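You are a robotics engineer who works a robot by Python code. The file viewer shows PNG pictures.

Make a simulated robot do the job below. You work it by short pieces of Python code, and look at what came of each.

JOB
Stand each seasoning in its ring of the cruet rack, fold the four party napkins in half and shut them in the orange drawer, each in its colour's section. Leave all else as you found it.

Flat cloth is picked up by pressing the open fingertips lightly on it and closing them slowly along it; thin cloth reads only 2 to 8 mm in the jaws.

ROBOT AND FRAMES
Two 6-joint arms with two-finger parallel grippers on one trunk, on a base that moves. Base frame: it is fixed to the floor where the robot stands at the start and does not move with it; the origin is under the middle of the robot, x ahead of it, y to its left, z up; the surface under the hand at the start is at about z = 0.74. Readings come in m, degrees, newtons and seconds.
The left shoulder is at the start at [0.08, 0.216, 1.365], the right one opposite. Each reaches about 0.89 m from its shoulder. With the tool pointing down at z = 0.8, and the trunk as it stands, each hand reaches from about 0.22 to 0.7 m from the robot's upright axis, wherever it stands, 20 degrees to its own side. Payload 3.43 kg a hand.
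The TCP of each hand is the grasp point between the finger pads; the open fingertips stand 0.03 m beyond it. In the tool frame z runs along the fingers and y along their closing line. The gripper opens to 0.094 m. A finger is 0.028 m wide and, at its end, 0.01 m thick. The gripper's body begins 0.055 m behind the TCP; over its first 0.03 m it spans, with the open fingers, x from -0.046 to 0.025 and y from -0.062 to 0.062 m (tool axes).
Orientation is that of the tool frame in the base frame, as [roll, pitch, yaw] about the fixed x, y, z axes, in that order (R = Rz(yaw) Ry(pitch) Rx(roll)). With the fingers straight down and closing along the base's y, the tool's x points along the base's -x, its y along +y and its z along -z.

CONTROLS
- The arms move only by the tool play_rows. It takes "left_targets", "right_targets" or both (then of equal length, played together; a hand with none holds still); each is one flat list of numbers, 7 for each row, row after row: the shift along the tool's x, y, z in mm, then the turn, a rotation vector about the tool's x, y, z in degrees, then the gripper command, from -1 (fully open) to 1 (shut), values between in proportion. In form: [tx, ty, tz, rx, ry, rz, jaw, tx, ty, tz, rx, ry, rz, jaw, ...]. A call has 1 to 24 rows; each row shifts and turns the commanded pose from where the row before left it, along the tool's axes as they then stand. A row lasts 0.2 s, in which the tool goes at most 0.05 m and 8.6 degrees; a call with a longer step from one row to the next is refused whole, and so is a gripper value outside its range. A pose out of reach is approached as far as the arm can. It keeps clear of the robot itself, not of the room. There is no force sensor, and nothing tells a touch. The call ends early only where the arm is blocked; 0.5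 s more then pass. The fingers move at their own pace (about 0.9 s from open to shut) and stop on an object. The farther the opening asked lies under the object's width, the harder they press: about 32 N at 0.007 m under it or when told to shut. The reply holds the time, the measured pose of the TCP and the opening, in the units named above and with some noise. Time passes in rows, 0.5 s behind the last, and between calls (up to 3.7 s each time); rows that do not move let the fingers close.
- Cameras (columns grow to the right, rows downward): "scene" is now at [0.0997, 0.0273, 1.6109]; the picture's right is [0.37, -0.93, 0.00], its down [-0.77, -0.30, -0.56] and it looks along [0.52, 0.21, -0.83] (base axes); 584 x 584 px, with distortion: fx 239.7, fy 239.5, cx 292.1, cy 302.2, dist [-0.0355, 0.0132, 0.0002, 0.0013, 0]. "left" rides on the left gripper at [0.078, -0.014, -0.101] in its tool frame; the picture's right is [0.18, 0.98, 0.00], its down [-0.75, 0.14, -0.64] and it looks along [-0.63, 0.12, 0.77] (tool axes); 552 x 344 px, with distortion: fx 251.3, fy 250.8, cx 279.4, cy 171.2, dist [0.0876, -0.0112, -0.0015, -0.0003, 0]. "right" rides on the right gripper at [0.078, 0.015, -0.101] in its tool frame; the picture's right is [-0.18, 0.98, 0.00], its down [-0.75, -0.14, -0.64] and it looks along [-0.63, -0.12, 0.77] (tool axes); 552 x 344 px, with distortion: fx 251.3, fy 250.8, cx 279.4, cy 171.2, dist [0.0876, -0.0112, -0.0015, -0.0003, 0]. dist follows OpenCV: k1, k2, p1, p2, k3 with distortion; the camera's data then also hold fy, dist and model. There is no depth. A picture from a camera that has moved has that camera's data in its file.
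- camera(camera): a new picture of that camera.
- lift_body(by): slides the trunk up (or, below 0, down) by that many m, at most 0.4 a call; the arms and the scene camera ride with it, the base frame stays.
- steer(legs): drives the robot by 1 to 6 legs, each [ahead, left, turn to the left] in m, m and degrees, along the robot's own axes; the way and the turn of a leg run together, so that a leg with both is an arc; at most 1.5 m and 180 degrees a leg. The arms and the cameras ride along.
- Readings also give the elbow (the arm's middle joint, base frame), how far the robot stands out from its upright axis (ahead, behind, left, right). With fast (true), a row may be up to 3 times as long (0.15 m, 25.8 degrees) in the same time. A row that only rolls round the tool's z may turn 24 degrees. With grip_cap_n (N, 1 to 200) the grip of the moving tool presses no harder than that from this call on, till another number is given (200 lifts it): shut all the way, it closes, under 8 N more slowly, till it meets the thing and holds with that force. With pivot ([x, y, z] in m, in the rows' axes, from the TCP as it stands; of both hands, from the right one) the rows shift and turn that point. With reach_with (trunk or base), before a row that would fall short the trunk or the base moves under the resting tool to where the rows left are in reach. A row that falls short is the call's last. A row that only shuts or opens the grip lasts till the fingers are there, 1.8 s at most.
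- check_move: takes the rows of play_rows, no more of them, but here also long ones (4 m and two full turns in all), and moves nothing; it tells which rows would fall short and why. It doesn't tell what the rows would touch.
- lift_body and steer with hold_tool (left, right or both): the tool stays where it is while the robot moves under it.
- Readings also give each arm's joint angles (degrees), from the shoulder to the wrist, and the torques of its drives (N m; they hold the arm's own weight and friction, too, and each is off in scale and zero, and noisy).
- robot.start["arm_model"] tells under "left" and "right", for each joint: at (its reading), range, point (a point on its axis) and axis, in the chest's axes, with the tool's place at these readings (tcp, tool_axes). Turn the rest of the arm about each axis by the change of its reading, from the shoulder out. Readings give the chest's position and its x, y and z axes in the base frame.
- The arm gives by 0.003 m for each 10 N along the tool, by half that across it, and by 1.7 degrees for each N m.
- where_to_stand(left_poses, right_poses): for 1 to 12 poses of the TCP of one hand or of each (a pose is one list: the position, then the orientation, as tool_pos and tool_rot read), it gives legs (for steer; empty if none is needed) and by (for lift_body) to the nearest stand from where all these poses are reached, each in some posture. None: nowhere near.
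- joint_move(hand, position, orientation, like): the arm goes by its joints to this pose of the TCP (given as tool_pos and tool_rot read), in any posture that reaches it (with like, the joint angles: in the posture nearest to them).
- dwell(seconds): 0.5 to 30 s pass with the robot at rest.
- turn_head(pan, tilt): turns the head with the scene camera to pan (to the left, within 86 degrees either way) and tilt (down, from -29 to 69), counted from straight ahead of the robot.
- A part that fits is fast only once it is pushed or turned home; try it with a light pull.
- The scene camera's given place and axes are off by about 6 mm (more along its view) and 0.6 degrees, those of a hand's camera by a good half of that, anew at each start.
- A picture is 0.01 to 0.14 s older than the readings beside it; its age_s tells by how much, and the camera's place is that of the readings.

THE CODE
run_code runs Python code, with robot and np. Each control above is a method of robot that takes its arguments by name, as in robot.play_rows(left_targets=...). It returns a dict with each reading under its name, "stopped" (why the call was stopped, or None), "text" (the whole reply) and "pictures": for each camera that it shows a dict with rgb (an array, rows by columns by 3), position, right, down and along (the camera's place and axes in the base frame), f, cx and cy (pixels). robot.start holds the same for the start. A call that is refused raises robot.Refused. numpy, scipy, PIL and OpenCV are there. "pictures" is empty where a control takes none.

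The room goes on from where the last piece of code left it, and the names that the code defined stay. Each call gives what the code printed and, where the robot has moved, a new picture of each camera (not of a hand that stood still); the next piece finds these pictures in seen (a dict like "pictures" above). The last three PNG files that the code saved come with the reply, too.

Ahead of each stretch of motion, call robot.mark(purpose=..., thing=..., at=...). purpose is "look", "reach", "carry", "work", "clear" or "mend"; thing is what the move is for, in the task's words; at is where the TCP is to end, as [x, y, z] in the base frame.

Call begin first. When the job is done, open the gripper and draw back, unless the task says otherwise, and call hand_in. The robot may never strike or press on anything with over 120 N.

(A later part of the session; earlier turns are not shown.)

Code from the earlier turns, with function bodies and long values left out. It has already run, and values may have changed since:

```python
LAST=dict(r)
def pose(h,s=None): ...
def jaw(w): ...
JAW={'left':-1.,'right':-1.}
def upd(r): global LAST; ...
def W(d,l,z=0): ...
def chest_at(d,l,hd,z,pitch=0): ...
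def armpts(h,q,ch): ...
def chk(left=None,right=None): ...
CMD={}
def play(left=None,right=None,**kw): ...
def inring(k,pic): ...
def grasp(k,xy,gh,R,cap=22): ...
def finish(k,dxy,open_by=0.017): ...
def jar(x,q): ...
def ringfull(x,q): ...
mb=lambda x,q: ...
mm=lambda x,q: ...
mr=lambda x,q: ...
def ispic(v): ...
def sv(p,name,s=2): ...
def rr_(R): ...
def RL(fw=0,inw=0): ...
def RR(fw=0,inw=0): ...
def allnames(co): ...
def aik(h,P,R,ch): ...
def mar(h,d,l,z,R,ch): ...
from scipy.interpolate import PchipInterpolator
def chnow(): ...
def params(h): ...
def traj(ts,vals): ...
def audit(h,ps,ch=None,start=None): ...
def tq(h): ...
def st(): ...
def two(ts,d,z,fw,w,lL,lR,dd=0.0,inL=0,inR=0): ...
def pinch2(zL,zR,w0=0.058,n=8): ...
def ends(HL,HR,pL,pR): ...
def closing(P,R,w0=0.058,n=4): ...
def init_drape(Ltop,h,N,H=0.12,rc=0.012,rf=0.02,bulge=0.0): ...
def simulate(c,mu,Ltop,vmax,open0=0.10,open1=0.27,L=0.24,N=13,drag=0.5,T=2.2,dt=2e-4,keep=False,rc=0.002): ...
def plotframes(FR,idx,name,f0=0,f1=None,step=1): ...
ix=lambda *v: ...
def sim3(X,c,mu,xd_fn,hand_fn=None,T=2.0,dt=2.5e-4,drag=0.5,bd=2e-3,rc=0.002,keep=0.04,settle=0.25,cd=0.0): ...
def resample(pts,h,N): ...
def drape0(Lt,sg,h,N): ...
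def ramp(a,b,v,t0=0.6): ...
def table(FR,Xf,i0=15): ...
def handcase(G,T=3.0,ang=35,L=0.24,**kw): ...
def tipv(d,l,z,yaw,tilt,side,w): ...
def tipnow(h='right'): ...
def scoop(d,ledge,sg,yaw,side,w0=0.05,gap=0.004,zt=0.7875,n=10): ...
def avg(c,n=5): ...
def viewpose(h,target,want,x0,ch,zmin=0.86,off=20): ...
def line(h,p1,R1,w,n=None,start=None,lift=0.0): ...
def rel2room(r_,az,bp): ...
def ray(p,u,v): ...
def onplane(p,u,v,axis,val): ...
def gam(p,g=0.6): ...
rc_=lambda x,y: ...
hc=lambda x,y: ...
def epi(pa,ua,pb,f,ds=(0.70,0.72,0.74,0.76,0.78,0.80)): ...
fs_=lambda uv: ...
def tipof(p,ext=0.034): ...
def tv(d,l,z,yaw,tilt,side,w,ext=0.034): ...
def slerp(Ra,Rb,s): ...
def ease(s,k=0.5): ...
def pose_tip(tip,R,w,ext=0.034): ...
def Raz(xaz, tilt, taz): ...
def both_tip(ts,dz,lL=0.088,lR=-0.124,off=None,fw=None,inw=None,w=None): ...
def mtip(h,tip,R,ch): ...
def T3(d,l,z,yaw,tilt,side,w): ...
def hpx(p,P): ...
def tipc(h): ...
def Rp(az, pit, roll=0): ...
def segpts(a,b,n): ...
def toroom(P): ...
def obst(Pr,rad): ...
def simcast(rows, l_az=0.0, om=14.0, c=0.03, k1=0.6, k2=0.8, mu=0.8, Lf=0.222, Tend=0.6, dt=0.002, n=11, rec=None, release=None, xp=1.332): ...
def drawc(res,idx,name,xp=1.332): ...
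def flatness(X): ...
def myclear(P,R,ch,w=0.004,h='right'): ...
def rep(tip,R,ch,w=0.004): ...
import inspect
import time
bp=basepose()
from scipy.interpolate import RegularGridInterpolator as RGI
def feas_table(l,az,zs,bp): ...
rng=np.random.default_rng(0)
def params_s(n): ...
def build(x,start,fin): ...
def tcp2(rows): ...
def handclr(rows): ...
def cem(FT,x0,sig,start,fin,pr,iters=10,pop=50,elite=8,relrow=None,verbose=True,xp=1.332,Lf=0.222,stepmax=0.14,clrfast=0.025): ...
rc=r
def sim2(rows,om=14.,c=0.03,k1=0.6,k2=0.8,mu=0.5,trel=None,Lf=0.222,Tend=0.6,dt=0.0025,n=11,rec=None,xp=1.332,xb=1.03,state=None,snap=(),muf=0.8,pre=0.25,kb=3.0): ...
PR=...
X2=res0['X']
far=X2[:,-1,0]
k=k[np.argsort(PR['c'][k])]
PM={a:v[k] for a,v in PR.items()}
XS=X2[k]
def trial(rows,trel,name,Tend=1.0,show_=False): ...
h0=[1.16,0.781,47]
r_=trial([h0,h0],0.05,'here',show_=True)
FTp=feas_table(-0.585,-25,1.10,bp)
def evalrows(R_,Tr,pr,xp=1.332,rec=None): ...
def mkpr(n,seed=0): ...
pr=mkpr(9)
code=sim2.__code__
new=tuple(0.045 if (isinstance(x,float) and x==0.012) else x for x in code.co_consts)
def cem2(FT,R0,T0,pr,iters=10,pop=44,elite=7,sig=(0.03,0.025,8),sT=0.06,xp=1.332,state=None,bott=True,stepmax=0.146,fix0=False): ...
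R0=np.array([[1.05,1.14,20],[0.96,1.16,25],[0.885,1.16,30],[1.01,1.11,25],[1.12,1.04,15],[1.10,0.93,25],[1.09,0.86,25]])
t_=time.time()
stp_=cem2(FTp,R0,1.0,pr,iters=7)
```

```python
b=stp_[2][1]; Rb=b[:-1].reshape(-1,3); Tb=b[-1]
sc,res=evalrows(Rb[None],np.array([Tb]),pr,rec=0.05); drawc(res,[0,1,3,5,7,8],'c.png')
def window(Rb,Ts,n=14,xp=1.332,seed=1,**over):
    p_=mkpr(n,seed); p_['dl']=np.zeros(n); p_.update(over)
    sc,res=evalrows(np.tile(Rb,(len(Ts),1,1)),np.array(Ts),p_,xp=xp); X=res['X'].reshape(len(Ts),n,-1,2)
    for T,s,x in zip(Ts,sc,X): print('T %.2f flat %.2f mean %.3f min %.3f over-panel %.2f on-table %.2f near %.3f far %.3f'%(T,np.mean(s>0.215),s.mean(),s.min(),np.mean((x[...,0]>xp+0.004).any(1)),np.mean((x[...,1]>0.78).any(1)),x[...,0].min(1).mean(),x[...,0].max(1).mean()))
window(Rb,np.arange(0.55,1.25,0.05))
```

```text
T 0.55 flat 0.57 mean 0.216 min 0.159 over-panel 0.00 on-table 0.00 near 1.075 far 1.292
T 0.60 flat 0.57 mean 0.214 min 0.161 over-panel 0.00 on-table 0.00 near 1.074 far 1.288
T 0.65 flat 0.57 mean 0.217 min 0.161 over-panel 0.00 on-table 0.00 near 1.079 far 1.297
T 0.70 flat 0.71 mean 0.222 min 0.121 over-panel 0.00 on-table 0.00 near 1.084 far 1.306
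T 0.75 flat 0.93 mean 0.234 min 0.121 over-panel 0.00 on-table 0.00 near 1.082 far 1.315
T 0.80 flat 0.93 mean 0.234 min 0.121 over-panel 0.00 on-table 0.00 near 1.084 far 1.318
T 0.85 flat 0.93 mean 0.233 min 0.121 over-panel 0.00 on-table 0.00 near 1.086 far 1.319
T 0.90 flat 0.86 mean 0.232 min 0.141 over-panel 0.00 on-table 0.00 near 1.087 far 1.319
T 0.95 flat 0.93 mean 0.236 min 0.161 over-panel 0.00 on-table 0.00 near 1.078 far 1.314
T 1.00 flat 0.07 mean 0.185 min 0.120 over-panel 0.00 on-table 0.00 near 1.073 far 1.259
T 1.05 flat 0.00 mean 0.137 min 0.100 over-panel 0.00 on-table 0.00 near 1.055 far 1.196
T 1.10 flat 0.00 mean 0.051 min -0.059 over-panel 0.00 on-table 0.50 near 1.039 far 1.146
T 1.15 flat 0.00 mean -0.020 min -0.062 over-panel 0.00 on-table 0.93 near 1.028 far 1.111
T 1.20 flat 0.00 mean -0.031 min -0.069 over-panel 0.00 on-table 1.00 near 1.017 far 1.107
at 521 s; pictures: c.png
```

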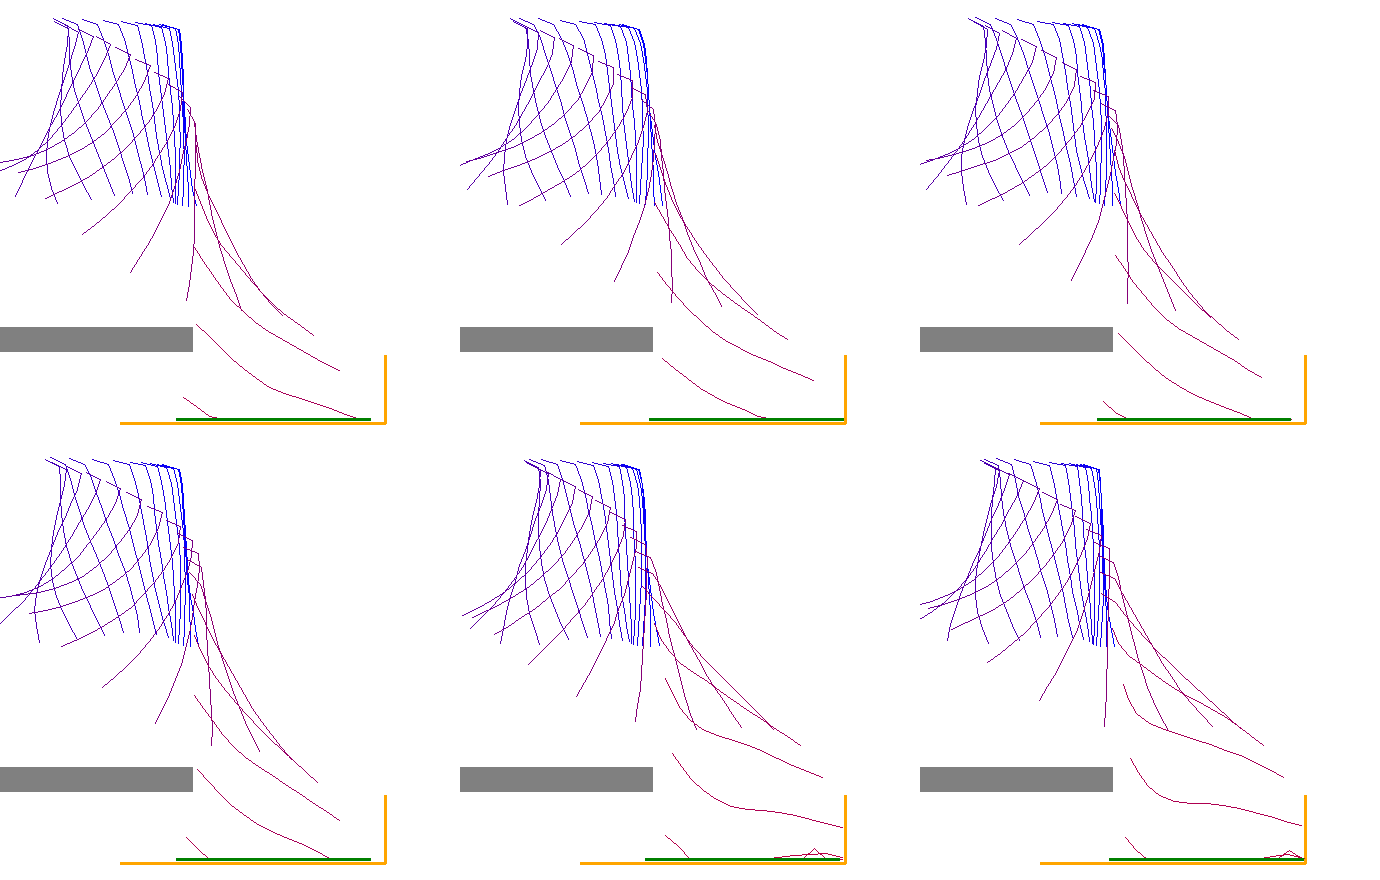

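```python
SRC=r'''
def sim2(rows,om=14.,c=0.03,k1=0.6,k2=0.8,mu=0.5,trel=None,Lf=0.222,Tend=0.6,dt=0.0025,n=11,rec=None,xp=1.332,xb=1.03,state=None,snap=(),muf=0.8,pre=0.25,kb=3.0,g0=0.0,v0=0.0):
    rows=np.asarray(rows,float); Pn,K1,_=rows.shape; A=lambda v:np.broadcast_to(np.asarray(v,float),(Pn,)).copy()
    om,c,k1,k2,mu,g0,muf,v0=map(A,(om,c,k1,k2,mu,g0,muf,v0)); trel=A(99 if trel is None else trel); h=Lf/n; Bm=(c**3*9.81)[:,None,None]
    y=rows[:,0].copy(); yd=np.zeros_like(y); N=n+2; X=np.zeros((Pn,N,2)); th0=np.radians(y[:,2])
    X[:,1]=y[:,:2]; X[:,0]=y[:,:2]-h*np.stack([np.cos(th0),-np.sin(th0)],1)
    for i in range(2,N):
        th=np.pi/2-(np.pi/2-th0)*np.exp(-(i-1.0)*h/(0.5*c)); X[:,i]=X[:,i-1]+h*np.stack([np.cos(th),-np.sin(th)],1)
    if state is not None: X=state.copy(); pre=0
    V=np.zeros_like(X); w0=np.ones(N); w0[0]=1.4; w0[-1]=2; T=(K1-1)*0.2+Tend; hit=np.zeros(Pn); out=[]; land=np.full(Pn,np.nan); snaps={}; free=np.full(Pn,np.nan); down=np.full(Pn,np.nan)
    for it in range(int((T+pre)/dt)):
        t=it*dt-pre; s=min(max(t,0)/0.2,K1-1-1e-9); k=int(s); ref=rows[:,k]+(rows[:,k+1]-rows[:,k])*(s-k)
        yd+=dt*(om[:,None]**2*(ref-y)-2*om[:,None]*yd); y+=dt*yd
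        held=t<=trel; w=np.tile(w0,(Pn,1)); w[held,:2]=0
        D2=X[:,:-2]-2*X[:,1:-1]+X[:,2:]; F=np.zeros_like(X); F[:,:-2]-=D2; F[:,1:-1]+=2*D2; F[:,2:]-=D2
        D2v=V[:,:-2]-2*V[:,1:-1]+V[:,2:]; Fv=np.zeros_like(X); Fv[:,:-2]-=D2v; Fv[:,1:-1]+=2*D2v; Fv[:,2:]-=D2v
        tg=np.gradient(X,axis=1); tg/=np.sqrt((tg*tg).sum(2,keepdims=True))+1e-9; nr=np.stack([-tg[...,1],tg[...,0]],2); vn=(V*nr).sum(2,keepdims=True)
        a=(F*Bm/h**4+Fv*kb)*w[...,None]-(k1[:,None,None]+(15 if t<0 else 0))*V-k2[:,None,None]*np.abs(vn)*vn*nr; a[...,1]-=9.81
        Xn=X+dt*(V+dt*a); th=np.radians(y[:,2]); zt=np.stack([np.cos(th),-np.sin(th)],1); yn=np.stack([np.sin(th),np.cos(th)],1)
        Xn[held,1]=y[held,:2]; Xn[held,0]=(y[:,:2]-h*zt)[held]; fr=w>0
        for rep_ in range(2):
            E=Xn[:,1:]-Xn[:,:-1]; Ln=np.sqrt((E*E).sum(2))+1e-9; U=E/Ln[...,None]; b=Ln-h; m=N-1
            dg=w[:,:-1]+w[:,1:]+1e-6; of=-(U[:,:-1]*U[:,1:]).sum(2)*w[:,1:-1]
            for j in range(1,m):
                f=of[:,j-1]/dg[:,j-1]; dg[:,j]-=f*of[:,j-1]; b[:,j]-=f*b[:,j-1]
            lam=np.zeros_like(b); lam[:,-1]=b[:,-1]/dg[:,-1]
            for j in range(m-2,-1,-1): lam[:,j]=(b[:,j]-of[:,j]*lam[:,j+1])/dg[:,j]
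            G_=U*lam[...,None]; Xn[:,:-1]+=G_*w[:,:-1,None]; Xn[:,1:]-=G_*w[:,1:,None]
            if (~held).any():
                gap=(np.minimum(np.maximum(t-trel,0)*0.05,0.045)+g0)[:,None]; rel=Xn[:,:2]-y[:,None,:2]; sa=(rel*zt[:,None]).sum(2); sn=(rel*yn[:,None]).sum(2)
                act=(~held)[:,None]&(sa<0.002)&(sa>-0.06)&(np.abs(sn)<gap+0.006); pn=np.where(act,np.clip(sn,-gap,gap)-sn,0); Xn[:,:2]+=pn[...,None]*yn[:,None]
                da=((Xn[:,:2]-X[:,:2]-dt*yd[:,None,:2])*zt[:,None]).sum(2); lim=muf[:,None]*np.abs(pn); Xn[:,:2]-=np.clip(da,-lim,lim)[...,None]*zt[:,None]
            if Xn[...,1].min()<0.8:
              for zt_,cond in ((0.675,Xn[...,0]<xp+0.01),(0.793,(Xn[...,0]<1.09)&(X[...,1]>0.788)),(0.757,(Xn[...,0]>xp)&(Xn[...,0]<xp+0.022)&(X[...,1]>0.753))):
                pen=np.where(cond&fr,np.maximum(zt_-Xn[...,1],0),0); Xn[...,1]+=pen
                dx=Xn[...,0]-X[...,0]; mm=(mu[:,None] if zt_!=0.793 else 0.3)*pen; Xn[...,0]-=np.clip(dx,-mm,mm)
                if zt_==0.793: hit+=(pen>0).any(1)*dt/2
                if zt_==0.675:
                    nw=np.isnan(land)&(pen[:,-1]>0); land[nw]=Xn[nw,-1,0]; down[np.isnan(down)&(pen[:,6]>0)]=t
              m_=(Xn[...,0]>xp-0.002)&(X[...,0]<xp+0.002)&(Xn[...,1]<0.753)&fr; Xn[...,0]=np.where(m_,xp-0.002,Xn[...,0])
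              m_=(Xn[...,0]<1.092)&(X[...,0]>1.088)&(Xn[...,1]<0.79)&(Xn[...,1]>0.758)&fr; Xn[...,0]=np.where(m_,1.092,Xn[...,0])
              m_=(Xn[...,0]<xb)&(Xn[...,1]<0.74)&fr; Xn[...,0]=np.where(m_,xb,Xn[...,0])
        V=(Xn-X)/dt; X=Xn
        if abs(t)<dt/2: V[...,0]+=v0[:,None]*np.linspace(0,1,N)[None]
        free[np.isnan(free)&(np.hypot(*(X[:,1]-y[:,:2]).T)>0.012)]=t
        if rec is not None and t>=0 and it%int(rec/dt)==0: out.append((t,X.copy()))
        for ts in snap:
            if ts not in snaps and t>=ts: snaps[ts]=X.copy()
    return dict(X=X,land=land,hit=hit,frames=out,snaps=snaps,free=free,down=down)
'''
exec(SRC)
def mkpr(n,seed=0,w=0.09):
    g=np.random.default_rng(seed); L=lambda a,b:g.permutation(np.linspace(a,b,n))
    return dict(om=L(10,18),c=L(0.016,0.032),k1=L(0.2,1.5),k2=L(0.1,2.5),mu=L(0.25,0.9),dl=np.linspace(-w,w,n),g0=np.where(np.arange(n)%2==0,1.0,0.003),muf=L(0.3,1.0),v0=L(-0.1,0.1))
print('clean'); window(Rb,np.arange(0.6,1.1,0.05),g0=np.ones(14))
print('slot'); window(Rb,np.arange(0.6,1.1,0.05),g0=np.zeros(14)+0.003)
```

```text
clean
T 0.60 flat 0.00 mean 0.036 min 0.003 over-panel 0.00 on-table 1.00 near 0.930 far 1.109
T 0.65 flat 0.00 mean 0.027 min -0.025 over-panel 0.00 on-table 0.71 near 1.011 far 1.133
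T 0.70 flat 0.00 mean 0.099 min 0.017 over-panel 0.00 on-table 0.14 near 1.070 far 1.193
T 0.75 flat 0.00 mean 0.096 min 0.058 over-panel 0.00 on-table 0.00 near 1.102 far 1.201
T 0.80 flat 0.21 mean 0.164 min 0.077 over-panel 0.00 on-table 0.00 near 1.094 far 1.259
T 0.85 flat 0.86 mean 0.226 min 0.087 over-panel 0.07 on-table 0.00 near 1.084 far 1.317
T 0.90 flat 0.93 mean 0.228 min 0.139 over-panel 0.00 on-table 0.00 near 1.094 far 1.322
T 0.95 flat 0.71 mean 0.221 min 0.121 over-panel 0.00 on-table 0.00 near 1.100 far 1.321
T 1.00 flat 0.07 mean 0.176 min 0.140 over-panel 0.00 on-table 0.00 near 1.112 far 1.289
T 1.05 flat 0.00 mean 0.146 min 0.116 over-panel 0.00 on-table 0.00 near 1.085 far 1.233
T 1.10 flat 0.00 mean 0.084 min -0.016 over-panel 0.00 on-table 0.43 near 1.040 far 1.170
slot
T 0.60 flat 0.57 mean 0.216 min 0.121 over-panel 0.00 on-table 0.00 near 1.084 far 1.300
T 0.65 flat 0.64 mean 0.210 min 0.061 over-panel 0.00 on-table 0.07 near 1.082 far 1.300
T 0.70 flat 0.71 mean 0.219 min 0.141 over-panel 0.00 on-table 0.00 near 1.083 far 1.302
T 0.75 flat 0.64 mean 0.211 min 0.121 over-panel 0.00 on-table 0.00 near 1.083 far 1.295
T 0.80 flat 0.79 mean 0.221 min 0.121 over-panel 0.00 on-table 0.00 near 1.088 far 1.309
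T 0.85 flat 0.57 mean 0.214 min 0.121 over-panel 0.00 on-table 0.00 near 1.104 far 1.318
T 0.90 flat 0.79 mean 0.223 min 0.161 over-panel 0.00 on-table 0.00 near 1.098 far 1.321
T 0.95 flat 0.93 mean 0.233 min 0.121 over-panel 0.00 on-table 0.00 near 1.087 far 1.320
T 1.00 flat 0.21 mean 0.205 min 0.181 over-panel 0.00 on-table 0.00 near 1.088 far 1.293
T 1.05 flat 0.00 mean 0.136 min 0.100 over-panel 0.00 on-table 0.00 near 1.089 far 1.227
T 1.10 flat 0.00 mean 0.131 min 0.098 over-panel 0.00 on-table 0.00 near 1.045 far 1.182
at 521 s; pictures: none, as the robot has not moved
```

```python
pr=mkpr(11,3,0.1)
R0=Rb.copy(); R0[-1]=[1.10,0.88,25]
t_=time.time(); sA=cem2(FTp,R0,0.90,pr,iters=12,pop=40,sig=(0.025,0.025,9),sT=0.04); print(time.time()-t_)
```

```text
0.234 [0.242 0.242 0.242 0.242 0.232 0.202 0.242 0.242 0.242 0.242 0.242] T 0.897
[[1.069, 1.134, 13.734], [1.022, 1.162, 12.314], [0.917, 1.161, 31.326], [1.003, 1.154, 28.856], [1.105, 1.06, 18.791], [1.106, 1.027, 29.644], [1.071, 0.886, 40.494]]
63.730544328689575
at 521 s; pictures: none, as the robot has not moved
```

```python
pr=mkpr(13,5,0.11)
t_=time.time(); sA=cem2(FTp,R0,0.90,pr,iters=12,pop=36,state=(sA[0],sA[1]*1.2,(-9,sA[2][1],None))); print(time.time()-t_)
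b=sA[0]; Rb2=b[:-1].reshape(-1,3); print(np.round(Rb2,3).tolist(),b[-1])
print('clean'); window(Rb2,np.arange(0.7,1.16,0.05),g0=np.ones(14))
print('slot'); window(Rb2,np.arange(0.7,1.16,0.05),g0=np.zeros(14)+0.003)
sc,res=evalrows(Rb2[None],np.array([b[-1]]),pr,rec=0.05); drawc(res,[0,2,5,6,10,12],'c.png')
```

```text
0.218 [0.182 0.242 0.242 0.223 0.242 0.242 0.242 0.242 0.242 0.182 0.242 0.242
 0.181] T 0.904
[[1.066, 1.141, 9.906], [1.023, 1.174, 12.601], [0.918, 1.161, 33.51], [1.025, 1.143, 29.091], [1.102, 1.069, 18.922], [1.104, 1.034, 27.23], [1.071, 0.886, 38.609]]
71.0872049331665
[[1.066, 1.144, 8.571], [1.024, 1.172, 12.944], [0.918, 1.16, 28.285], [1.023, 1.14, 28.616], [1.102, 1.067, 19.072], [1.104, 1.034, 27.627], [1.07, 0.89, 39.631]] 0.9033267460594093
clean
T 0.70 flat 0.00 mean 0.099 min -0.008 over-panel 0.00 on-table 0.07 near 1.071 far 1.187
T 0.75 flat 0.07 mean 0.119 min 0.079 over-panel 0.00 on-table 0.00 near 1.091 far 1.210
T 0.80 flat 0.36 mean 0.192 min 0.121 over-panel 0.00 on-table 0.00 near 1.081 far 1.273
T 0.85 flat 0.86 mean 0.230 min 0.121 over-panel 0.00 on-table 0.00 near 1.085 far 1.315
T 0.90 flat 0.86 mean 0.232 min 0.141 over-panel 0.00 on-table 0.00 near 1.087 far 1.319
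T 0.95 flat 0.79 mean 0.226 min 0.141 over-panel 0.00 on-table 0.00 near 1.089 far 1.316
T 1.00 flat 0.00 mean 0.179 min 0.140 over-panel 0.00 on-table 0.00 near 1.103 far 1.283
T 1.05 flat 0.00 mean 0.125 min -0.002 over-panel 0.00 on-table 0.14 near 1.080 far 1.221
T 1.10 flat 0.00 mean 0.048 min -0.027 over-panel 0.00 on-table 0.71 near 1.042 far 1.164
T 1.15 flat 0.00 mean 0.004 min -0.027 over-panel 0.00 on-table 1.00 near 1.017 far 1.125
slot
T 0.70 flat 0.71 mean 0.221 min 0.153 over-panel 0.00 on-table 0.00 near 1.077 far 1.299
T 0.75 flat 0.57 mean 0.213 min 0.121 over-panel 0.00 on-table 0.00 near 1.084 far 1.297
T 0.80 flat 0.71 mean 0.222 min 0.121 over-panel 0.00 on-table 0.00 near 1.088 far 1.310
T 0.85 flat 0.64 mean 0.219 min 0.141 over-panel 0.00 on-table 0.00 near 1.098 far 1.317
T 0.90 flat 0.71 mean 0.226 min 0.141 over-panel 0.00 on-table 0.00 near 1.090 far 1.316
T 0.95 flat 0.64 mean 0.221 min 0.141 over-panel 0.00 on-table 0.00 near 1.090 far 1.311
T 1.00 flat 0.64 mean 0.223 min 0.182 over-panel 0.00 on-table 0.00 near 1.064 far 1.288
T 1.05 flat 0.14 mean 0.180 min 0.129 over-panel 0.00 on-table 0.00 near 1.070 far 1.250
T 1.10 flat 0.00 mean 0.102 min -0.048 over-panel 0.00 on-table 0.14 near 1.056 far 1.175
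T 1.15 flat 0.00 mean 0.017 min -0.070 over-panel 0.00 on-table 0.64 near 1.044 far 1.131
at 521 s; pictures: c.png
```

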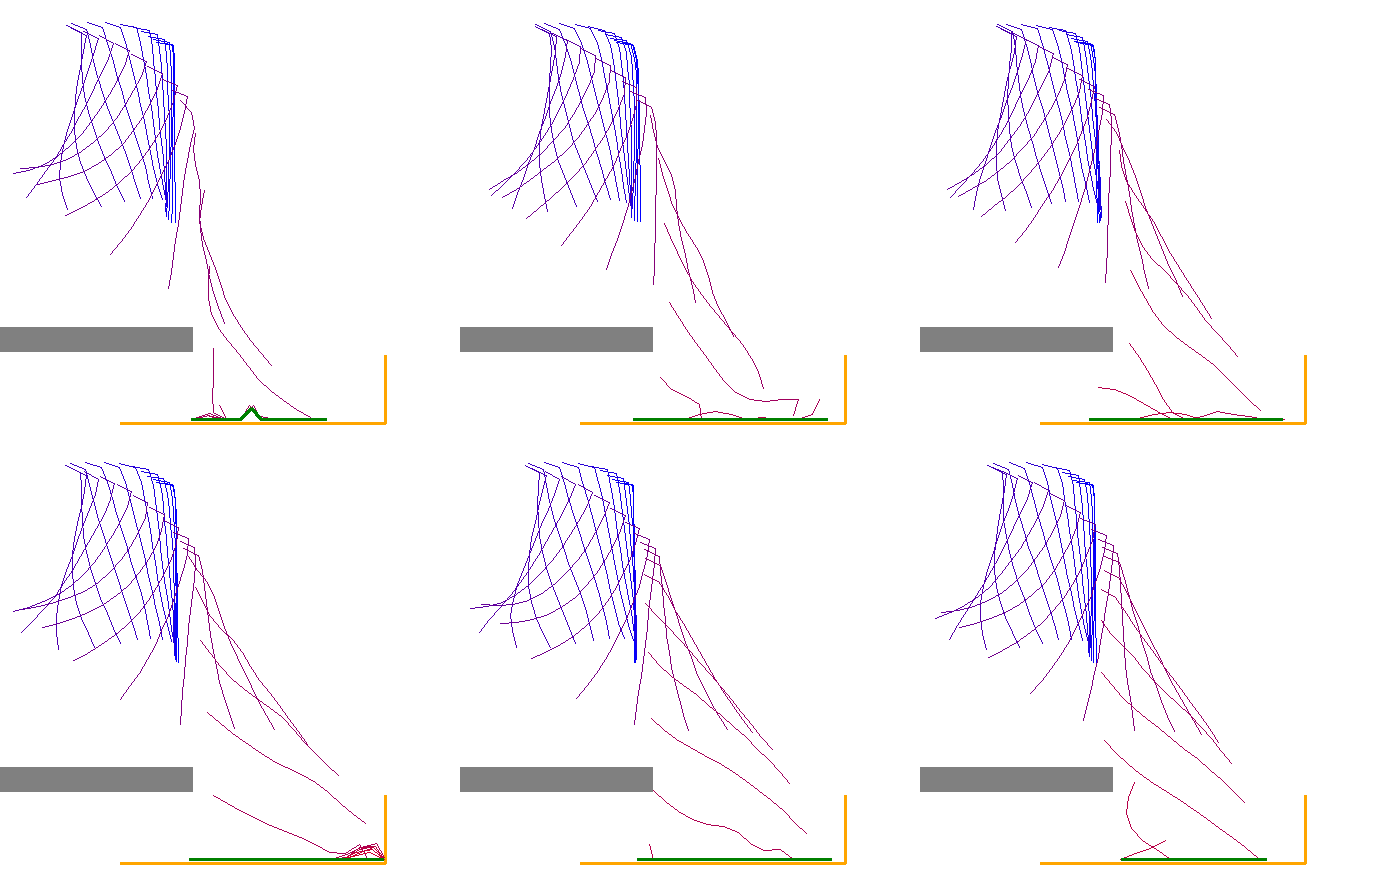

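```python
def feas_table(l,az,zs,bp):
    ch=chest_at(*bp,zs); ds=np.arange(0.78,1.30,0.02); zz=np.arange(0.74,1.28,0.02); pp=np.arange(-20,71,10.)
    M=np.zeros((len(ds),len(zz),len(pp),3))
    for k_,pt in enumerate(pp):
        R=Rp(az,pt)
        for i,d in enumerate(ds):
            for j,z in enumerate(zz):
                P=W(d,l,z)-0.03*R[:,2]; q,m=aik('right',P,R,ch); ap=armpts('right',q,ch)
                M[i,j,k_]=(np.delete(m,2).min(),ap[1][2]-0.79-0.055,q[3])
    return RGI((ds,zz,pp),M,bounds_error=False,fill_value=-50)
FTp=feas_table(-0.585,-25,1.10,bp)
code=cem2.__code__; cem2.__code__=code.replace(co_consts=tuple({1.18:1.25,0.881:0.79}.get(x,x) if isinstance(x,float) else x for x in code.co_consts))
R1=np.array([[1.11,1.14,15],[0.99,1.17,20],[0.87,1.20,25],[1.005,1.16,25],[1.125,1.08,15],[1.125,0.95,10],[1.095,0.84,20],[1.09,0.825,22]])
print(np.round(FTp(R1),2))
print('clean'); window(R1,np.arange(0.75,1.36,0.05),g0=np.ones(14))
p_=mkpr(6,2); p_['dl']*=0; sc,res=evalrows(R1[None],np.array([1.1]),p_,rec=0.05); drawc(res,range(6),'c.png')
```

```text
[[8.210e+00 1.800e-01 5.651e+01]
 [2.760e+01 1.500e-01 8.389e+01]
 [1.228e+01 1.500e-01 9.853e+01]
 [2.677e+01 1.700e-01 7.733e+01]
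 [5.590e+00 1.600e-01 5.389e+01]
 [4.410e+00 8.000e-02 5.271e+01]
 [3.600e+00 5.000e-02 5.190e+01]
 [2.600e+00 5.000e-02 5.090e+01]]
clean
T 0.75 flat 0.00 mean 0.090 min 0.059 over-panel 0.00 on-table 0.00 near 1.131 far 1.223
T 0.80 flat 0.07 mean 0.147 min 0.083 over-panel 0.00 on-table 0.00 near 1.121 far 1.269
T 0.85 flat 0.36 mean 0.189 min 0.085 over-panel 0.07 on-table 0.00 near 1.115 far 1.310
T 0.90 flat 0.71 mean 0.221 min 0.138 over-panel 0.00 on-table 0.00 near 1.099 far 1.321
T 0.95 flat 0.93 mean 0.226 min 0.080 over-panel 0.07 on-table 0.00 near 1.094 far 1.327
T 1.00 flat 0.93 mean 0.238 min 0.202 over-panel 0.00 on-table 0.00 near 1.070 far 1.307
T 1.05 flat 0.00 mean 0.181 min 0.161 over-panel 0.00 on-table 0.00 near 1.075 far 1.257
T 1.10 flat 0.00 mean 0.126 min 0.030 over-panel 0.00 on-table 0.36 near 1.066 far 1.228
T 1.15 flat 0.00 mean 0.098 min 0.006 over-panel 0.00 on-table 0.43 near 1.059 far 1.203
T 1.20 flat 0.00 mean 0.069 min -0.002 over-panel 0.00 on-table 0.50 near 1.054 far 1.175
T 1.25 flat 0.00 mean 0.077 min -0.015 over-panel 0.00 on-table 0.29 near 1.039 far 1.147
T 1.30 flat 0.00 mean 0.043 min -0.036 over-panel 0.00 on-table 0.50 near 1.038 far 1.132
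T 1.35 flat 0.00 mean 0.036 min -0.032 over-panel 0.00 on-table 0.57 near 1.039 far 1.131
at 521 s; pictures: c.png
```

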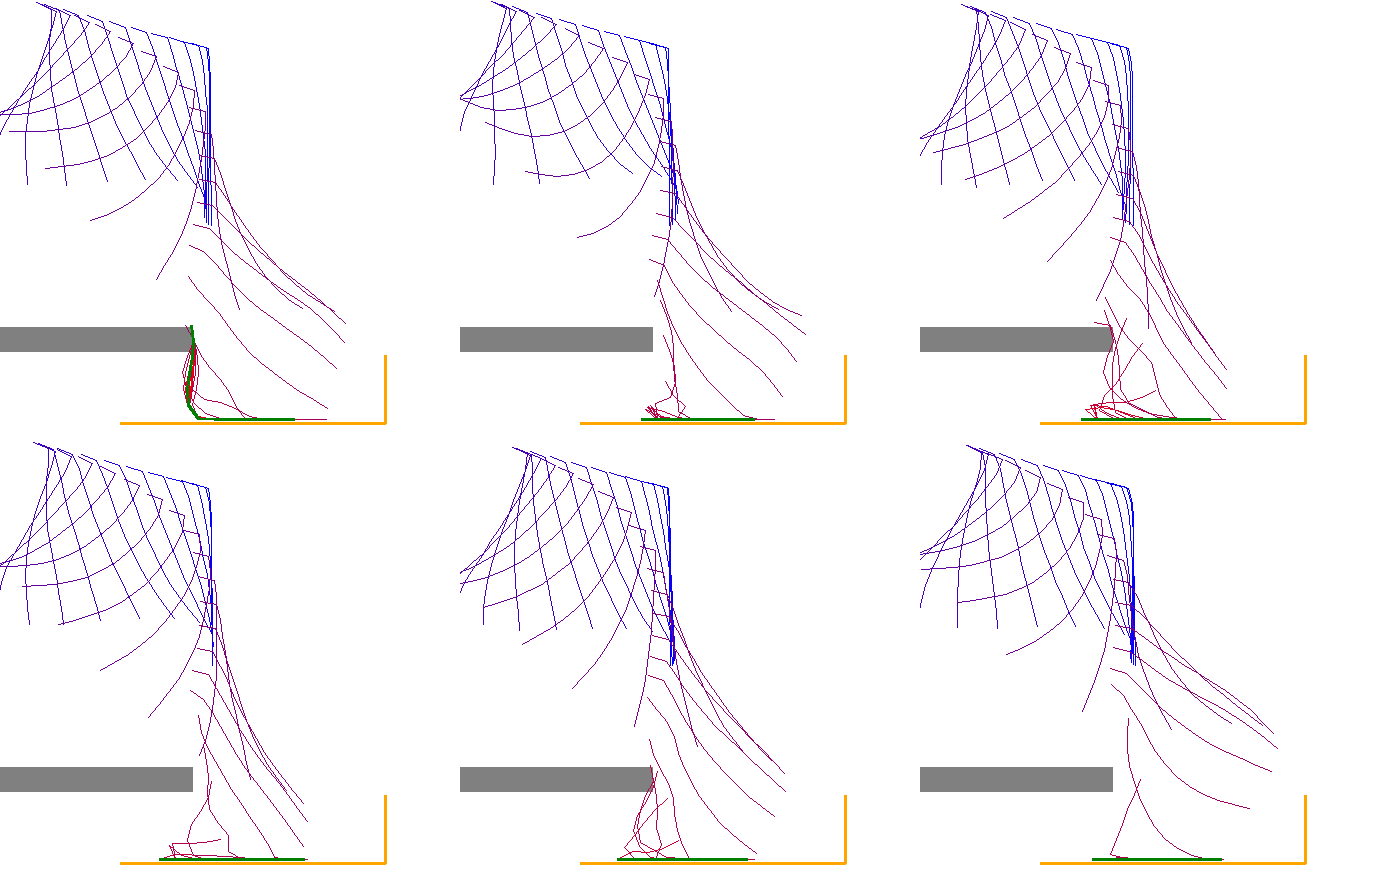

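```python
print(rc['t'],LAST['t']); print(rc['text'][-500:])
print(robot.start.keys()); am=robot.start['arm_model']; print(am['right'] if isinstance(am,dict) else am)
c_=robot.check_move(right_targets=[0,0,-140,0,0,0,1]); print(c_.keys(), c_['text'])
```

```text
514.2 516.2
 [44.9, 46.9, 0.0, 55.3, -8.9, -33.9, -80.9]
right_joint torques: [-0.4, 25.3, -0.56, 7.07, -0.03, 1.2, -0.05]
right_elbow: [0.671, 0.201, 0.9029]
right joints allow a turn about the tool's z of: [250.0, -90.0]
trunk travel left (down, up): [-0.456, 0.384]
robot x, y, heading: [0.173, 0.0797, 69.5]
stands out: [0.665, 0.406, 0.352, 0.825]
chest position: [0.177, 0.0819, 1.1244]
chest axes: [[0.3531, 0.9356, -0.0004], [-0.9356, 0.3531, 0.0003], [0.0005, 0.0003, 1.0]]
head pan, tilt: [-47.9, 40.0]
dict_keys(['stopped', 'text', 't', 'left_tool_pos', 'left_tool_rot', 'left_gripper_width', 'left_joint angles', 'left_joint torques', 'left_elbow', 'right_tool_pos', 'right_tool_rot', 'right_gripper_width', 'right_joint angles', 'right_joint torques', 'right_elbow', 'trunk travel left (down, up)', 'robot x, y, heading', 'stands out', 'chest position', 'chest axes', 'head pan, tilt', 'pictures', 'arm_model'])
{'at': [-25.11, -1.91, 0.0, 113.36, 0.0, -111.45, 25.11], 'range': [[-107.0, 107.0], [-11.5, 124.0], [0.0, 0.0], [48.3, 147.0], [-164.0, 164.0], [-115.0, 115.0], [-172.0, 172.0]], 'point': [[0.0797, -0.2157, 0.1021], [0.0798, -0.2157, 0.0002], [0.0765, -0.2172, -0.1085], [0.1024, -0.2051, -0.3633], [0.2003, -0.1592, -0.3605], [0.3823, -0.074, -0.2815], [0.3823, -0.074, -0.3515]], 'axis': [[0.0002, 0.0, -1.0], [0.4243, -0.9055, 0.0], [0.0, 0.0, 0.0], [0.4243, -0.9055, 0.0], [0.8428, 0.3949, 0.3658], [0.4243, -0.9055, 0.0001], [0.0002, 0.0, -1.0]], 'slides': [False, False, False, False, False, False, False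], 'tcp': [0.3823, -0.074, -0.4865], 'tool_axes': [[-1.0, 0.0001, -0.0002], [0.0001, 1.0, 0.0], [0.0002, 0.0, -1.0]]}
dict_keys(['stopped', 'text', 'every row is in reach', 'pictures']) every row is in reach
at 524 s; pictures: scene
```

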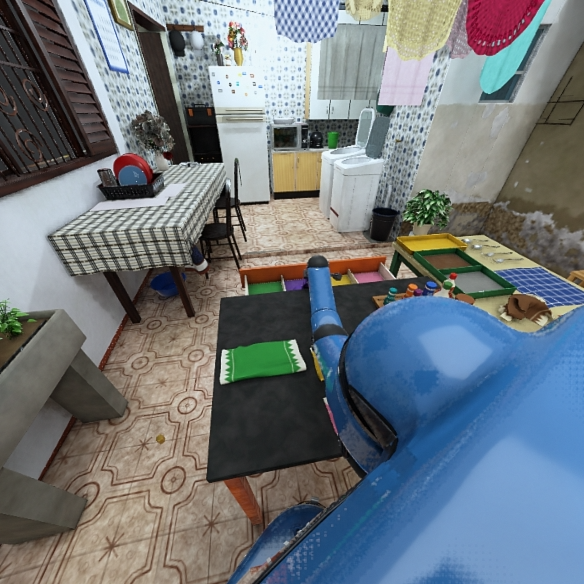

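```python
CMD.clear(); t0=tipnow('right')
ts=[0,3,7,10,14]; vals=[(t0[0],t0[1],t0[2],47),(1.172,-0.264,0.84,37),(1.165,-0.262,0.99,20),(1.12,-0.262,1.09,12),(1.066,-0.262,1.144,9)]
f=PchipInterpolator(ts,np.array(vals),axis=0)
ps=[pose_tip(tuple(f(i)[:3]),Rp(-12,f(i)[3]),0,0.03) for i in range(1,15)]
audit('right',ps); ch=chnow(); print(min(myclear(p,R,ch)[3] for p,R,j in ps),min(myclear(p,R,ch)[1] for p,R,j in ps))
pl,Rl=pose('left'); jl=JAW['left']; print(jl,LAST['left_gripper_width'])
robot.mark(purpose='carry',thing='purple napkin',at=[float(x) for x in ps[-1][0]])
TL=[]
t_a=upd(robot.dwell(seconds=0.5))['t'] if False else None
r=play(right=ps,left=[(pl,Rl,jl)]*13+[(pl,Rl,-1.0)]); TL.append((r['t'],r['left_gripper_width']))
print(r['bad'],TL,tipnow('right'),st())
r=upd(robot.dwell(seconds=0.5)); print(r['t'],r['left_gripper_width'])
```

```text
right 14 rows; step 0.039 m 4.6 deg; margin (6.1, 'q4', 0) end q [ 47.  47.   0. 109.  -3. -75. -89.]
0.02000592536625434 0.05539999999999994
0.15074309978768585 0.0392
False [(527.8, 0.0934)] [ 1.0672 -0.2617  1.1429] l z 0.8004 w 0.0934 tq [7.3  6.15 0.77] | r z 1.1478 w 0.0066 tq [21.84  4.23  1.46]
528.3 0.0934
at 528 s; pictures: scene, right, left
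```

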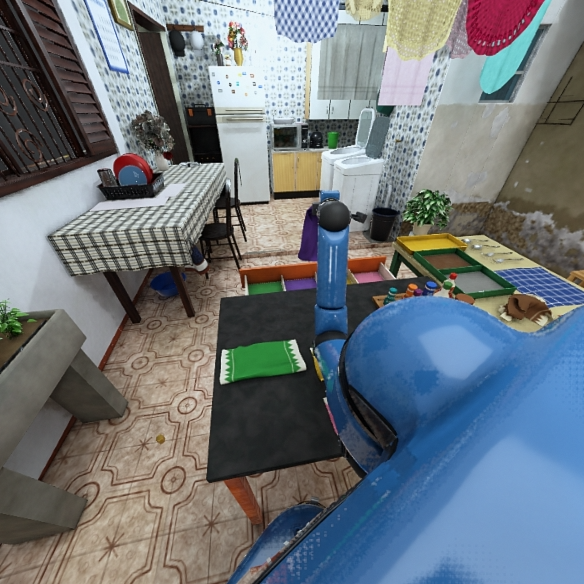

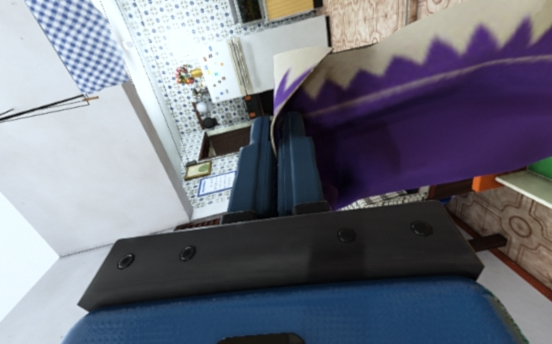

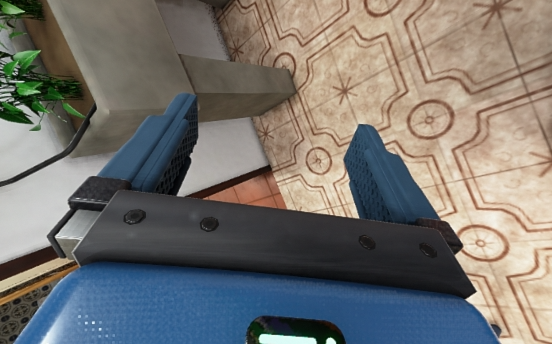

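```python
robot.mark(purpose='look',thing='timing of the gripper for the purple napkin',at=[float(x) for x in pose('left')[0]])
r0=upd(robot.dwell(seconds=0.5)); print('t0',r0['t'],r0['left_gripper_width'])
r=upd(robot.play_rows(left_targets=[0,0,-3,0,0,0,1.0])); print(r['t'],r['left_gripper_width'])
r=upd(robot.dwell(seconds=0.5)); print(r['t'],r['left_gripper_width'])
r=upd(robot.dwell(seconds=0.5)); print(r['t'],r['left_gripper_width'])
r=upd(robot.play_rows(left_targets=[0,0,-3,0,0,0,-1.0])); print(r['t'],r['left_gripper_width'])
r=upd(robot.dwell(seconds=0.5)); print(r['t'],r['left_gripper_width']); JAW['left']=-1.0; CMD.pop('left',None)
```

```text
t0 528.9 0.0934
530.1 0.0741
530.6 0.0686
531.1 0.0464
532.6 0.0934
533.1 0.0934
at 533 s; pictures: scene, left
```

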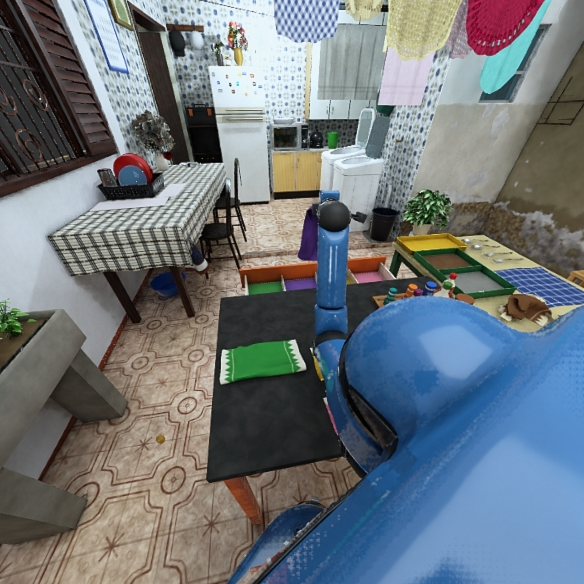

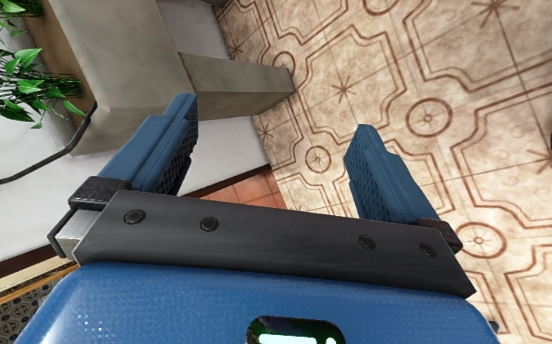

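```python
r=upd(robot.play_rows(left_targets=[0,0,-15,0,0,0,1.0],grip_cap_n=200)); print(r['t'],r['left_gripper_width'],r['right_gripper_width'])
r=upd(robot.dwell(seconds=0.5)); print(r['t'],r['left_gripper_width'])
r=upd(robot.play_rows(left_targets=[0,0,15,0,0,0,-1.0])); print(r['t'],r['left_gripper_width'],r['right_gripper_width'])
r=upd(robot.dwell(seconds=0.5)); print(r['t'],r['left_gripper_width']); JAW['left']=-1.0; CMD.pop('left',None)
```

```text
534.2 0.0001 0.0066
534.7 0.0001
535.8 0.0936 0.0066
536.3 0.0936
at 536 s; pictures: scene
```

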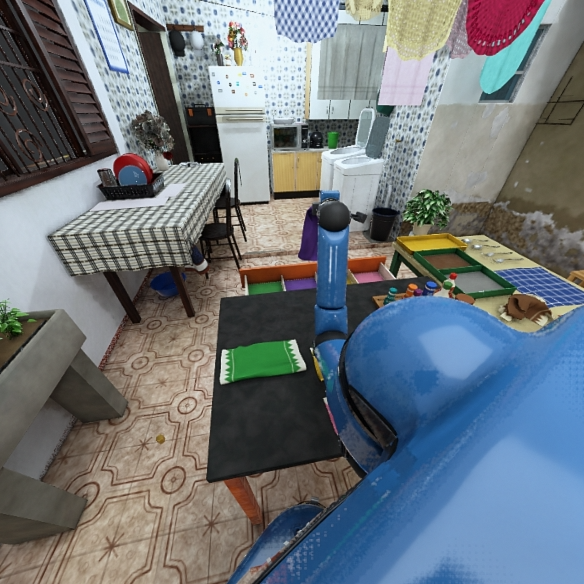

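```python
tprev=None
for w_ in (0.088,0.082,0.076,0.070,0.040):
    r=upd(robot.play_rows(left_targets=[0,0,0,0,0,0,float(jaw(w_))])); print(w_,r['t'],None if tprev is None else round(r['t']-tprev,2),r['left_gripper_width']); tprev=r['t']
JAW['left']=float(jaw(0.04))
```

```text
0.088 537.2 None 0.0875
0.082 538.2 1.0 0.0818
0.076 539.0 0.8 0.0756
0.07 539.4 0.4 0.0695
0.04 540.0 0.6 0.0397
at 540 s; pictures: scene, left
```

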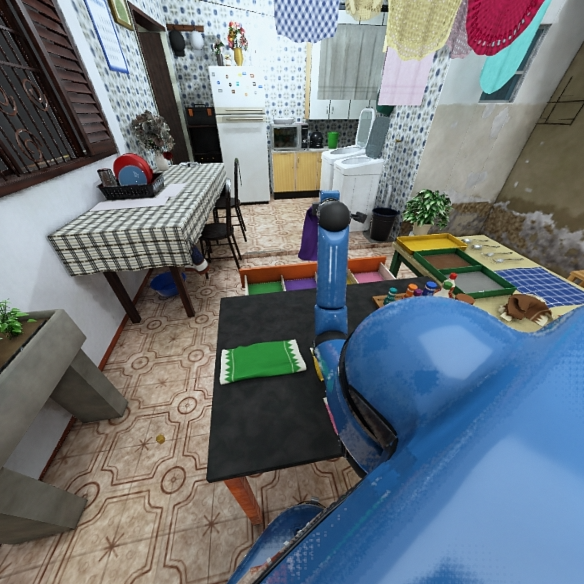

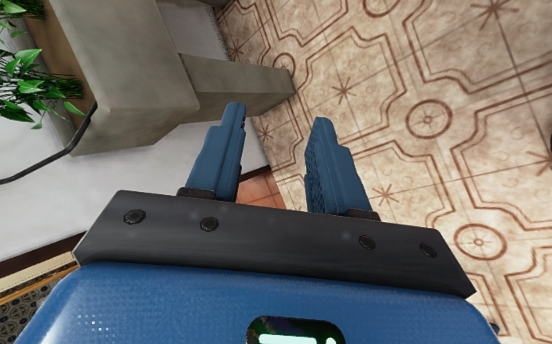

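```python
CMD.clear()
reh=[pose_tip((d,-0.262,z),Rp(-12,pt),0,0.03) for d,z,pt in [(1.024,1.165,13),(0.918,1.16,24),(1.023,1.14,26),(1.104,1.067,19)]]
qs=audit('right',reh); print(np.round(qs)); print(LAST['right_joint angles']); print(chk(right=reh)); ch=chnow()
for p,R,j in reh: print(np.round(myclear(p,R,ch)[1],3),end=' ')
print()
qs=audit('right',[pose_tip((d,-0.585,z),Rp(-25,pt),0,0.03) for d,z,pt in Rb2],ch=chest_at(*bp,1.12)); print(np.round(qs))
```

```text
right 4 rows; step 0.110 m 11.0 deg; margin (-2.9, 'q6', 1) end q [ 47.  47.   0.  98.  -3. -74. -88.]
[[  48.   50.    0.  116.   -2.  -88.  -90.]
 [  52.   53.    0.  131.    1. -118.  -90.]
 [  48.   55.    0.  111.   -2. -101.  -90.]
 [  47.   47.    0.   98.   -3.  -74.  -88.]]
[47.3, 47.4, 0.0, 108.7, -2.9, -75.6, -89.0]
right hand would fall short: row 2 (row 2: joint 5 at its end (1 is at the shoulder); short by 0.01 m and 1.0 degrees; another posture of the arm reaches the last pose; with reach_with the robot looks for a place from which the rows are in reach)
0.075 0.091 0.1 0.059 
right 7 rows; step 0.317 m 15.3 deg; margin (4.7, 'q4', 6) end q [  74.   58.    0.   53.    9.  -61. -101.]
[[  75.   61.    0.   75.   14.  -55. -100.]
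 [  77.   63.    0.   82.   15.  -69.  -99.]
 [  84.   64.    0.   94.   19.  -97.  -98.]
 [  77.   69.    0.   73.   12.  -82.  -98.]
 [  73.   64.    0.   61.   11.  -55.  -99.]
 [  72.   67.    0.   55.    9.  -59.  -99.]
 [  74.   58.    0.   53.    9.  -61. -101.]]
at 540 s; pictures: scene
```

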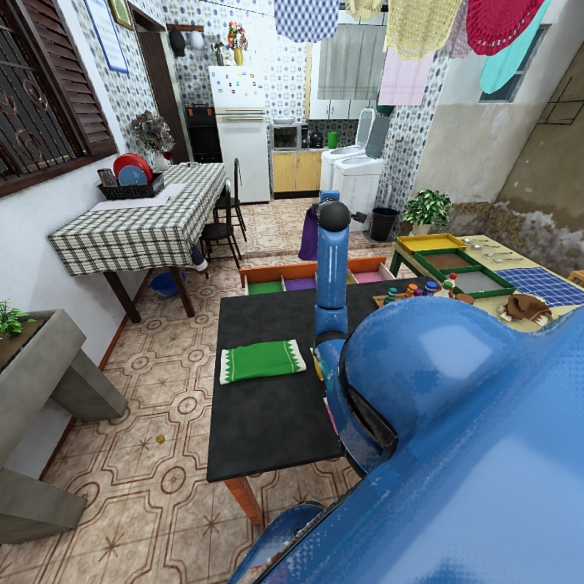

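```python
FTu=feas_table(-0.262,-12,1.124,bp); FTp=feas_table(-0.585,-25,1.124,bp)
def FTb(x):
    a=FTu(x); b=FTp(x); return np.stack([np.minimum(a[:,0],b[:,0]),np.minimum(a[:,1],b[:,1]),b[:,2]],1)
def psucc(X,xp=1.332):
    ext,mn,mx,hh=flatness(X); tab=(X[...,1]>0.785).mean(1); out=(X[...,0]>xp+0.004).mean(1)
    p=np.interp(ext,[0.10,0.17,0.20,0.225,0.24],[0.25,0.35,0.6,0.95,1.0]); p=np.where(out>0,0.25-0.5*out,p)
    p=np.where(tab>0.75,0.6,np.where(tab>0,0.3,p)); return np.nan_to_num(p)
def evalrows(R_,Tr,pr,xp=1.332,rec=None):
    pop,K,_=R_.shape; n=len(pr['om']); tr=(np.repeat(Tr,n)+np.tile(2/pr['om']+pr['dl'],pop))
    res=sim2(np.repeat(R_,n,0),**{a:np.tile(v,pop) for a,v in pr.items() if a not in('dl','wt')},trel=tr,Tend=max(0,tr.max()-(K-1)*0.2)+0.6,xp=xp,rec=rec)
    return psucc(res['X'],xp).reshape(pop,n),res
def mkpr3(n,nl,seed,slot=0.6):
    p=mkpr(n+nl,seed); g=np.random.default_rng(seed+100)
    p['dl']=np.r_[np.linspace(-0.085,0.135,n),np.linspace(0.16,0.42,nl)]; p['g0']=np.where(g.permutation(np.linspace(0,1,n+nl))<slot,0.003,1.0)
    p['wt']=np.r_[np.full(n,0.8/n),np.full(nl,0.2/max(nl,1))]; return p
def cem3(FT,R0,T0,seeds,pop=36,elite=7,sig=(0.025,0.02,7),state=None,bott=True,stepmax=0.14,fix0=True,n=11,nl=3,xp=1.332):
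    K=len(R0)
    if state is None: m=R0.ravel().copy(); s=np.tile(sig,K).astype(float)
    else: m,s=state
    if fix0: s[:3]=0
    for sd in seeds:
        pr=mkpr3(n,nl,sd); Xs=m+s*rng.standard_normal((pop,len(m))); Xs[0]=m
        R_=Xs.reshape(pop,K,3).copy(); R_[...,2]=np.clip(R_[...,2],-18,69); R_[...,1]=np.clip(R_[...,1],0.75,1.25); R_[...,0]=np.maximum(R_[...,0],0.79)
        for i in range(1,K):
            R_[:,i,2]=np.clip(R_[:,i,2],R_[:,i-1,2]-15,R_[:,i-1,2]+15)
            for _ in range(2):
                dv=tcp2(R_[:,i])-tcp2(R_[:,i-1]); L=np.linalg.norm(dv,axis=1,keepdims=True); R_[:,i,:2]-=dv*np.maximum(1-stepmax/(L+1e-9),0)
                for _2 in range(12):
                    F=FT(R_[:,i]); bad=F[:,0]<2.5; R_[:,i,0]-=np.where(bad&(R_[:,i,0]>1.04),np.where(F[:,0]<-8,0.012,0.003),0); R_[:,i,2]-=np.where(bad&(R_[:,i,0]<=1.04),1.5,0)
        Xs=R_.reshape(pop,-1); F=FT(R_.reshape(-1,3)).reshape(pop,K,3); stp=np.linalg.norm(np.diff(tcp2(R_),axis=1),axis=2)
        pen=np.maximum(2.0-F[...,0],0).sum(1)*0.05+np.maximum(0.03-F[...,1],0).sum(1)*10+np.maximum(stp-stepmax-0.002,0).sum(1)*20+np.maximum(0.02-handclr(R_),0).sum(1)*20+np.maximum(np.abs(np.diff(F[...,2],axis=1))-24,0).sum(1)*0.01
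        if bott: pen+=(np.maximum(1.03-R_[...,1],0)*(R_[...,0]<1.06)).sum(1)*5
        sc,res=evalrows(R_,np.full(pop,T0),pr,xp=xp,rec=0.04 if bott else None)
        if bott:
            hb=sum(((X[...,0]<0.95)&(X[...,0]>0.78)&(X[...,1]<np.where(X[...,0]<0.86,0.96,0.89))).any(1) for t,X in res['frames'] if t<T0+0.1).reshape(sc.shape); sc=sc-0.03*hb
        score=sc@pr['wt']-pen; o=np.argsort(-score)[:elite]; print('%.2f/%.2f'%(score[0],score[o[0]]),end=' ')
        m=0.75*Xs[o].mean(0)+0.25*m; s=0.3*Xs[o].std(0)+0.7*s
    print(); print(np.round(m.reshape(K,3),3).tolist()); return m,s
def window(Rb,Ts,n=14,xp=1.332,seed=1,**over):
    p_=mkpr(n,seed); p_['dl']=np.zeros(n); p_.update(over)
    sc,res=evalrows(np.tile(Rb,(len(Ts),1,1)),np.array(Ts),p_,xp=xp); X=res['X'].reshape(len(Ts),n,-1,2)
    print(' '.join('%.2f:%.2f%s'%(T,s.mean(),'t' if np.mean((x[...,1]>0.785).mean(1)>0.75)>0.5 else '') for T,s,x in zip(Ts,sc,X)))
R0=np.array([[1.066,1.144,9],[0.995,1.17,10],[0.92,1.165,14],[1.04,1.13,18],[1.105,1.06,18],[1.095,1.03,22],[0.99,1.06,15],[0.93,1.10,10]])
t_=time.time(); sB=cem3(FTb,R0,0.8,range(12)); print(time.time()-t_)
```

```text
-0.10/0.58 0.25/0.45 0.57/0.65 0.85/0.85 0.66/0.72 0.82/0.85 0.56/0.60 0.76/0.79 0.71/0.78 0.67/0.77 0.66/0.72 0.73/0.75 
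[[1.066, 1.144, 9.0], [0.984, 1.191, 10.289], [0.917, 1.162, 12.764], [1.024, 1.156, 16.832], [1.094, 1.079, 21.469], [1.099, 1.069, 28.431], [1.038, 1.075, 24.678], [0.941, 1.127, 21.981]]
74.57979798316956
at 540 s; pictures: none, as the robot has not moved
```

```python
t_=time.time(); sB=cem3(FTb,R0,0.8,range(12,26),state=sB); print(time.time()-t_)
Rb3=sB[0].reshape(-1,3)
window(Rb3,np.arange(0.6,1.3,0.05),g0=np.ones(14)); window(Rb3,np.arange(0.6,1.3,0.05),g0=np.zeros(14)+0.003)
p_=mkpr3(6,0,4); sc,res=evalrows(Rb3[None],np.array([0.8]),p_,rec=0.05); drawc(res,range(6),'c.png'); print(sc,p_['g0'])
```

```text
0.80/0.81 0.67/0.73 0.62/0.69 0.73/0.78 0.66/0.69 0.71/0.74 0.68/0.73 0.75/0.80 0.66/0.73 0.79/0.79 0.77/0.84 0.72/0.78 0.67/0.71 0.66/0.76 
[[1.066, 1.144, 9.0], [0.967, 1.184, 6.503], [0.919, 1.178, 12.226], [1.029, 1.159, 13.662], [1.096, 1.065, 23.928], [1.095, 1.091, 28.643], [1.034, 1.07, 27.589], [0.94, 1.13, 21.287]]
93.33837747573853
0.60:0.29 0.65:0.29 0.70:0.27 0.75:0.56 0.80:0.93 0.85:0.91 0.90:0.88 0.95:0.41 1.00:0.30 1.05:0.32 1.10:0.56t 1.15:0.60t 1.20:0.60t 1.25:0.60t
0.60:0.83 0.65:0.77 0.70:0.75 0.75:0.80 0.80:0.76 0.85:0.79 0.90:0.86 0.95:0.53 1.00:0.31 1.05:0.32 1.10:0.58t 1.15:0.60t 1.20:0.60t 1.25:0.60t
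[[1.         0.28012986 0.99038224 0.31148873 1.         1.        ]] [0.003 1.    0.003 0.003 1.    1.   ]
at 540 s; pictures: c.png
```

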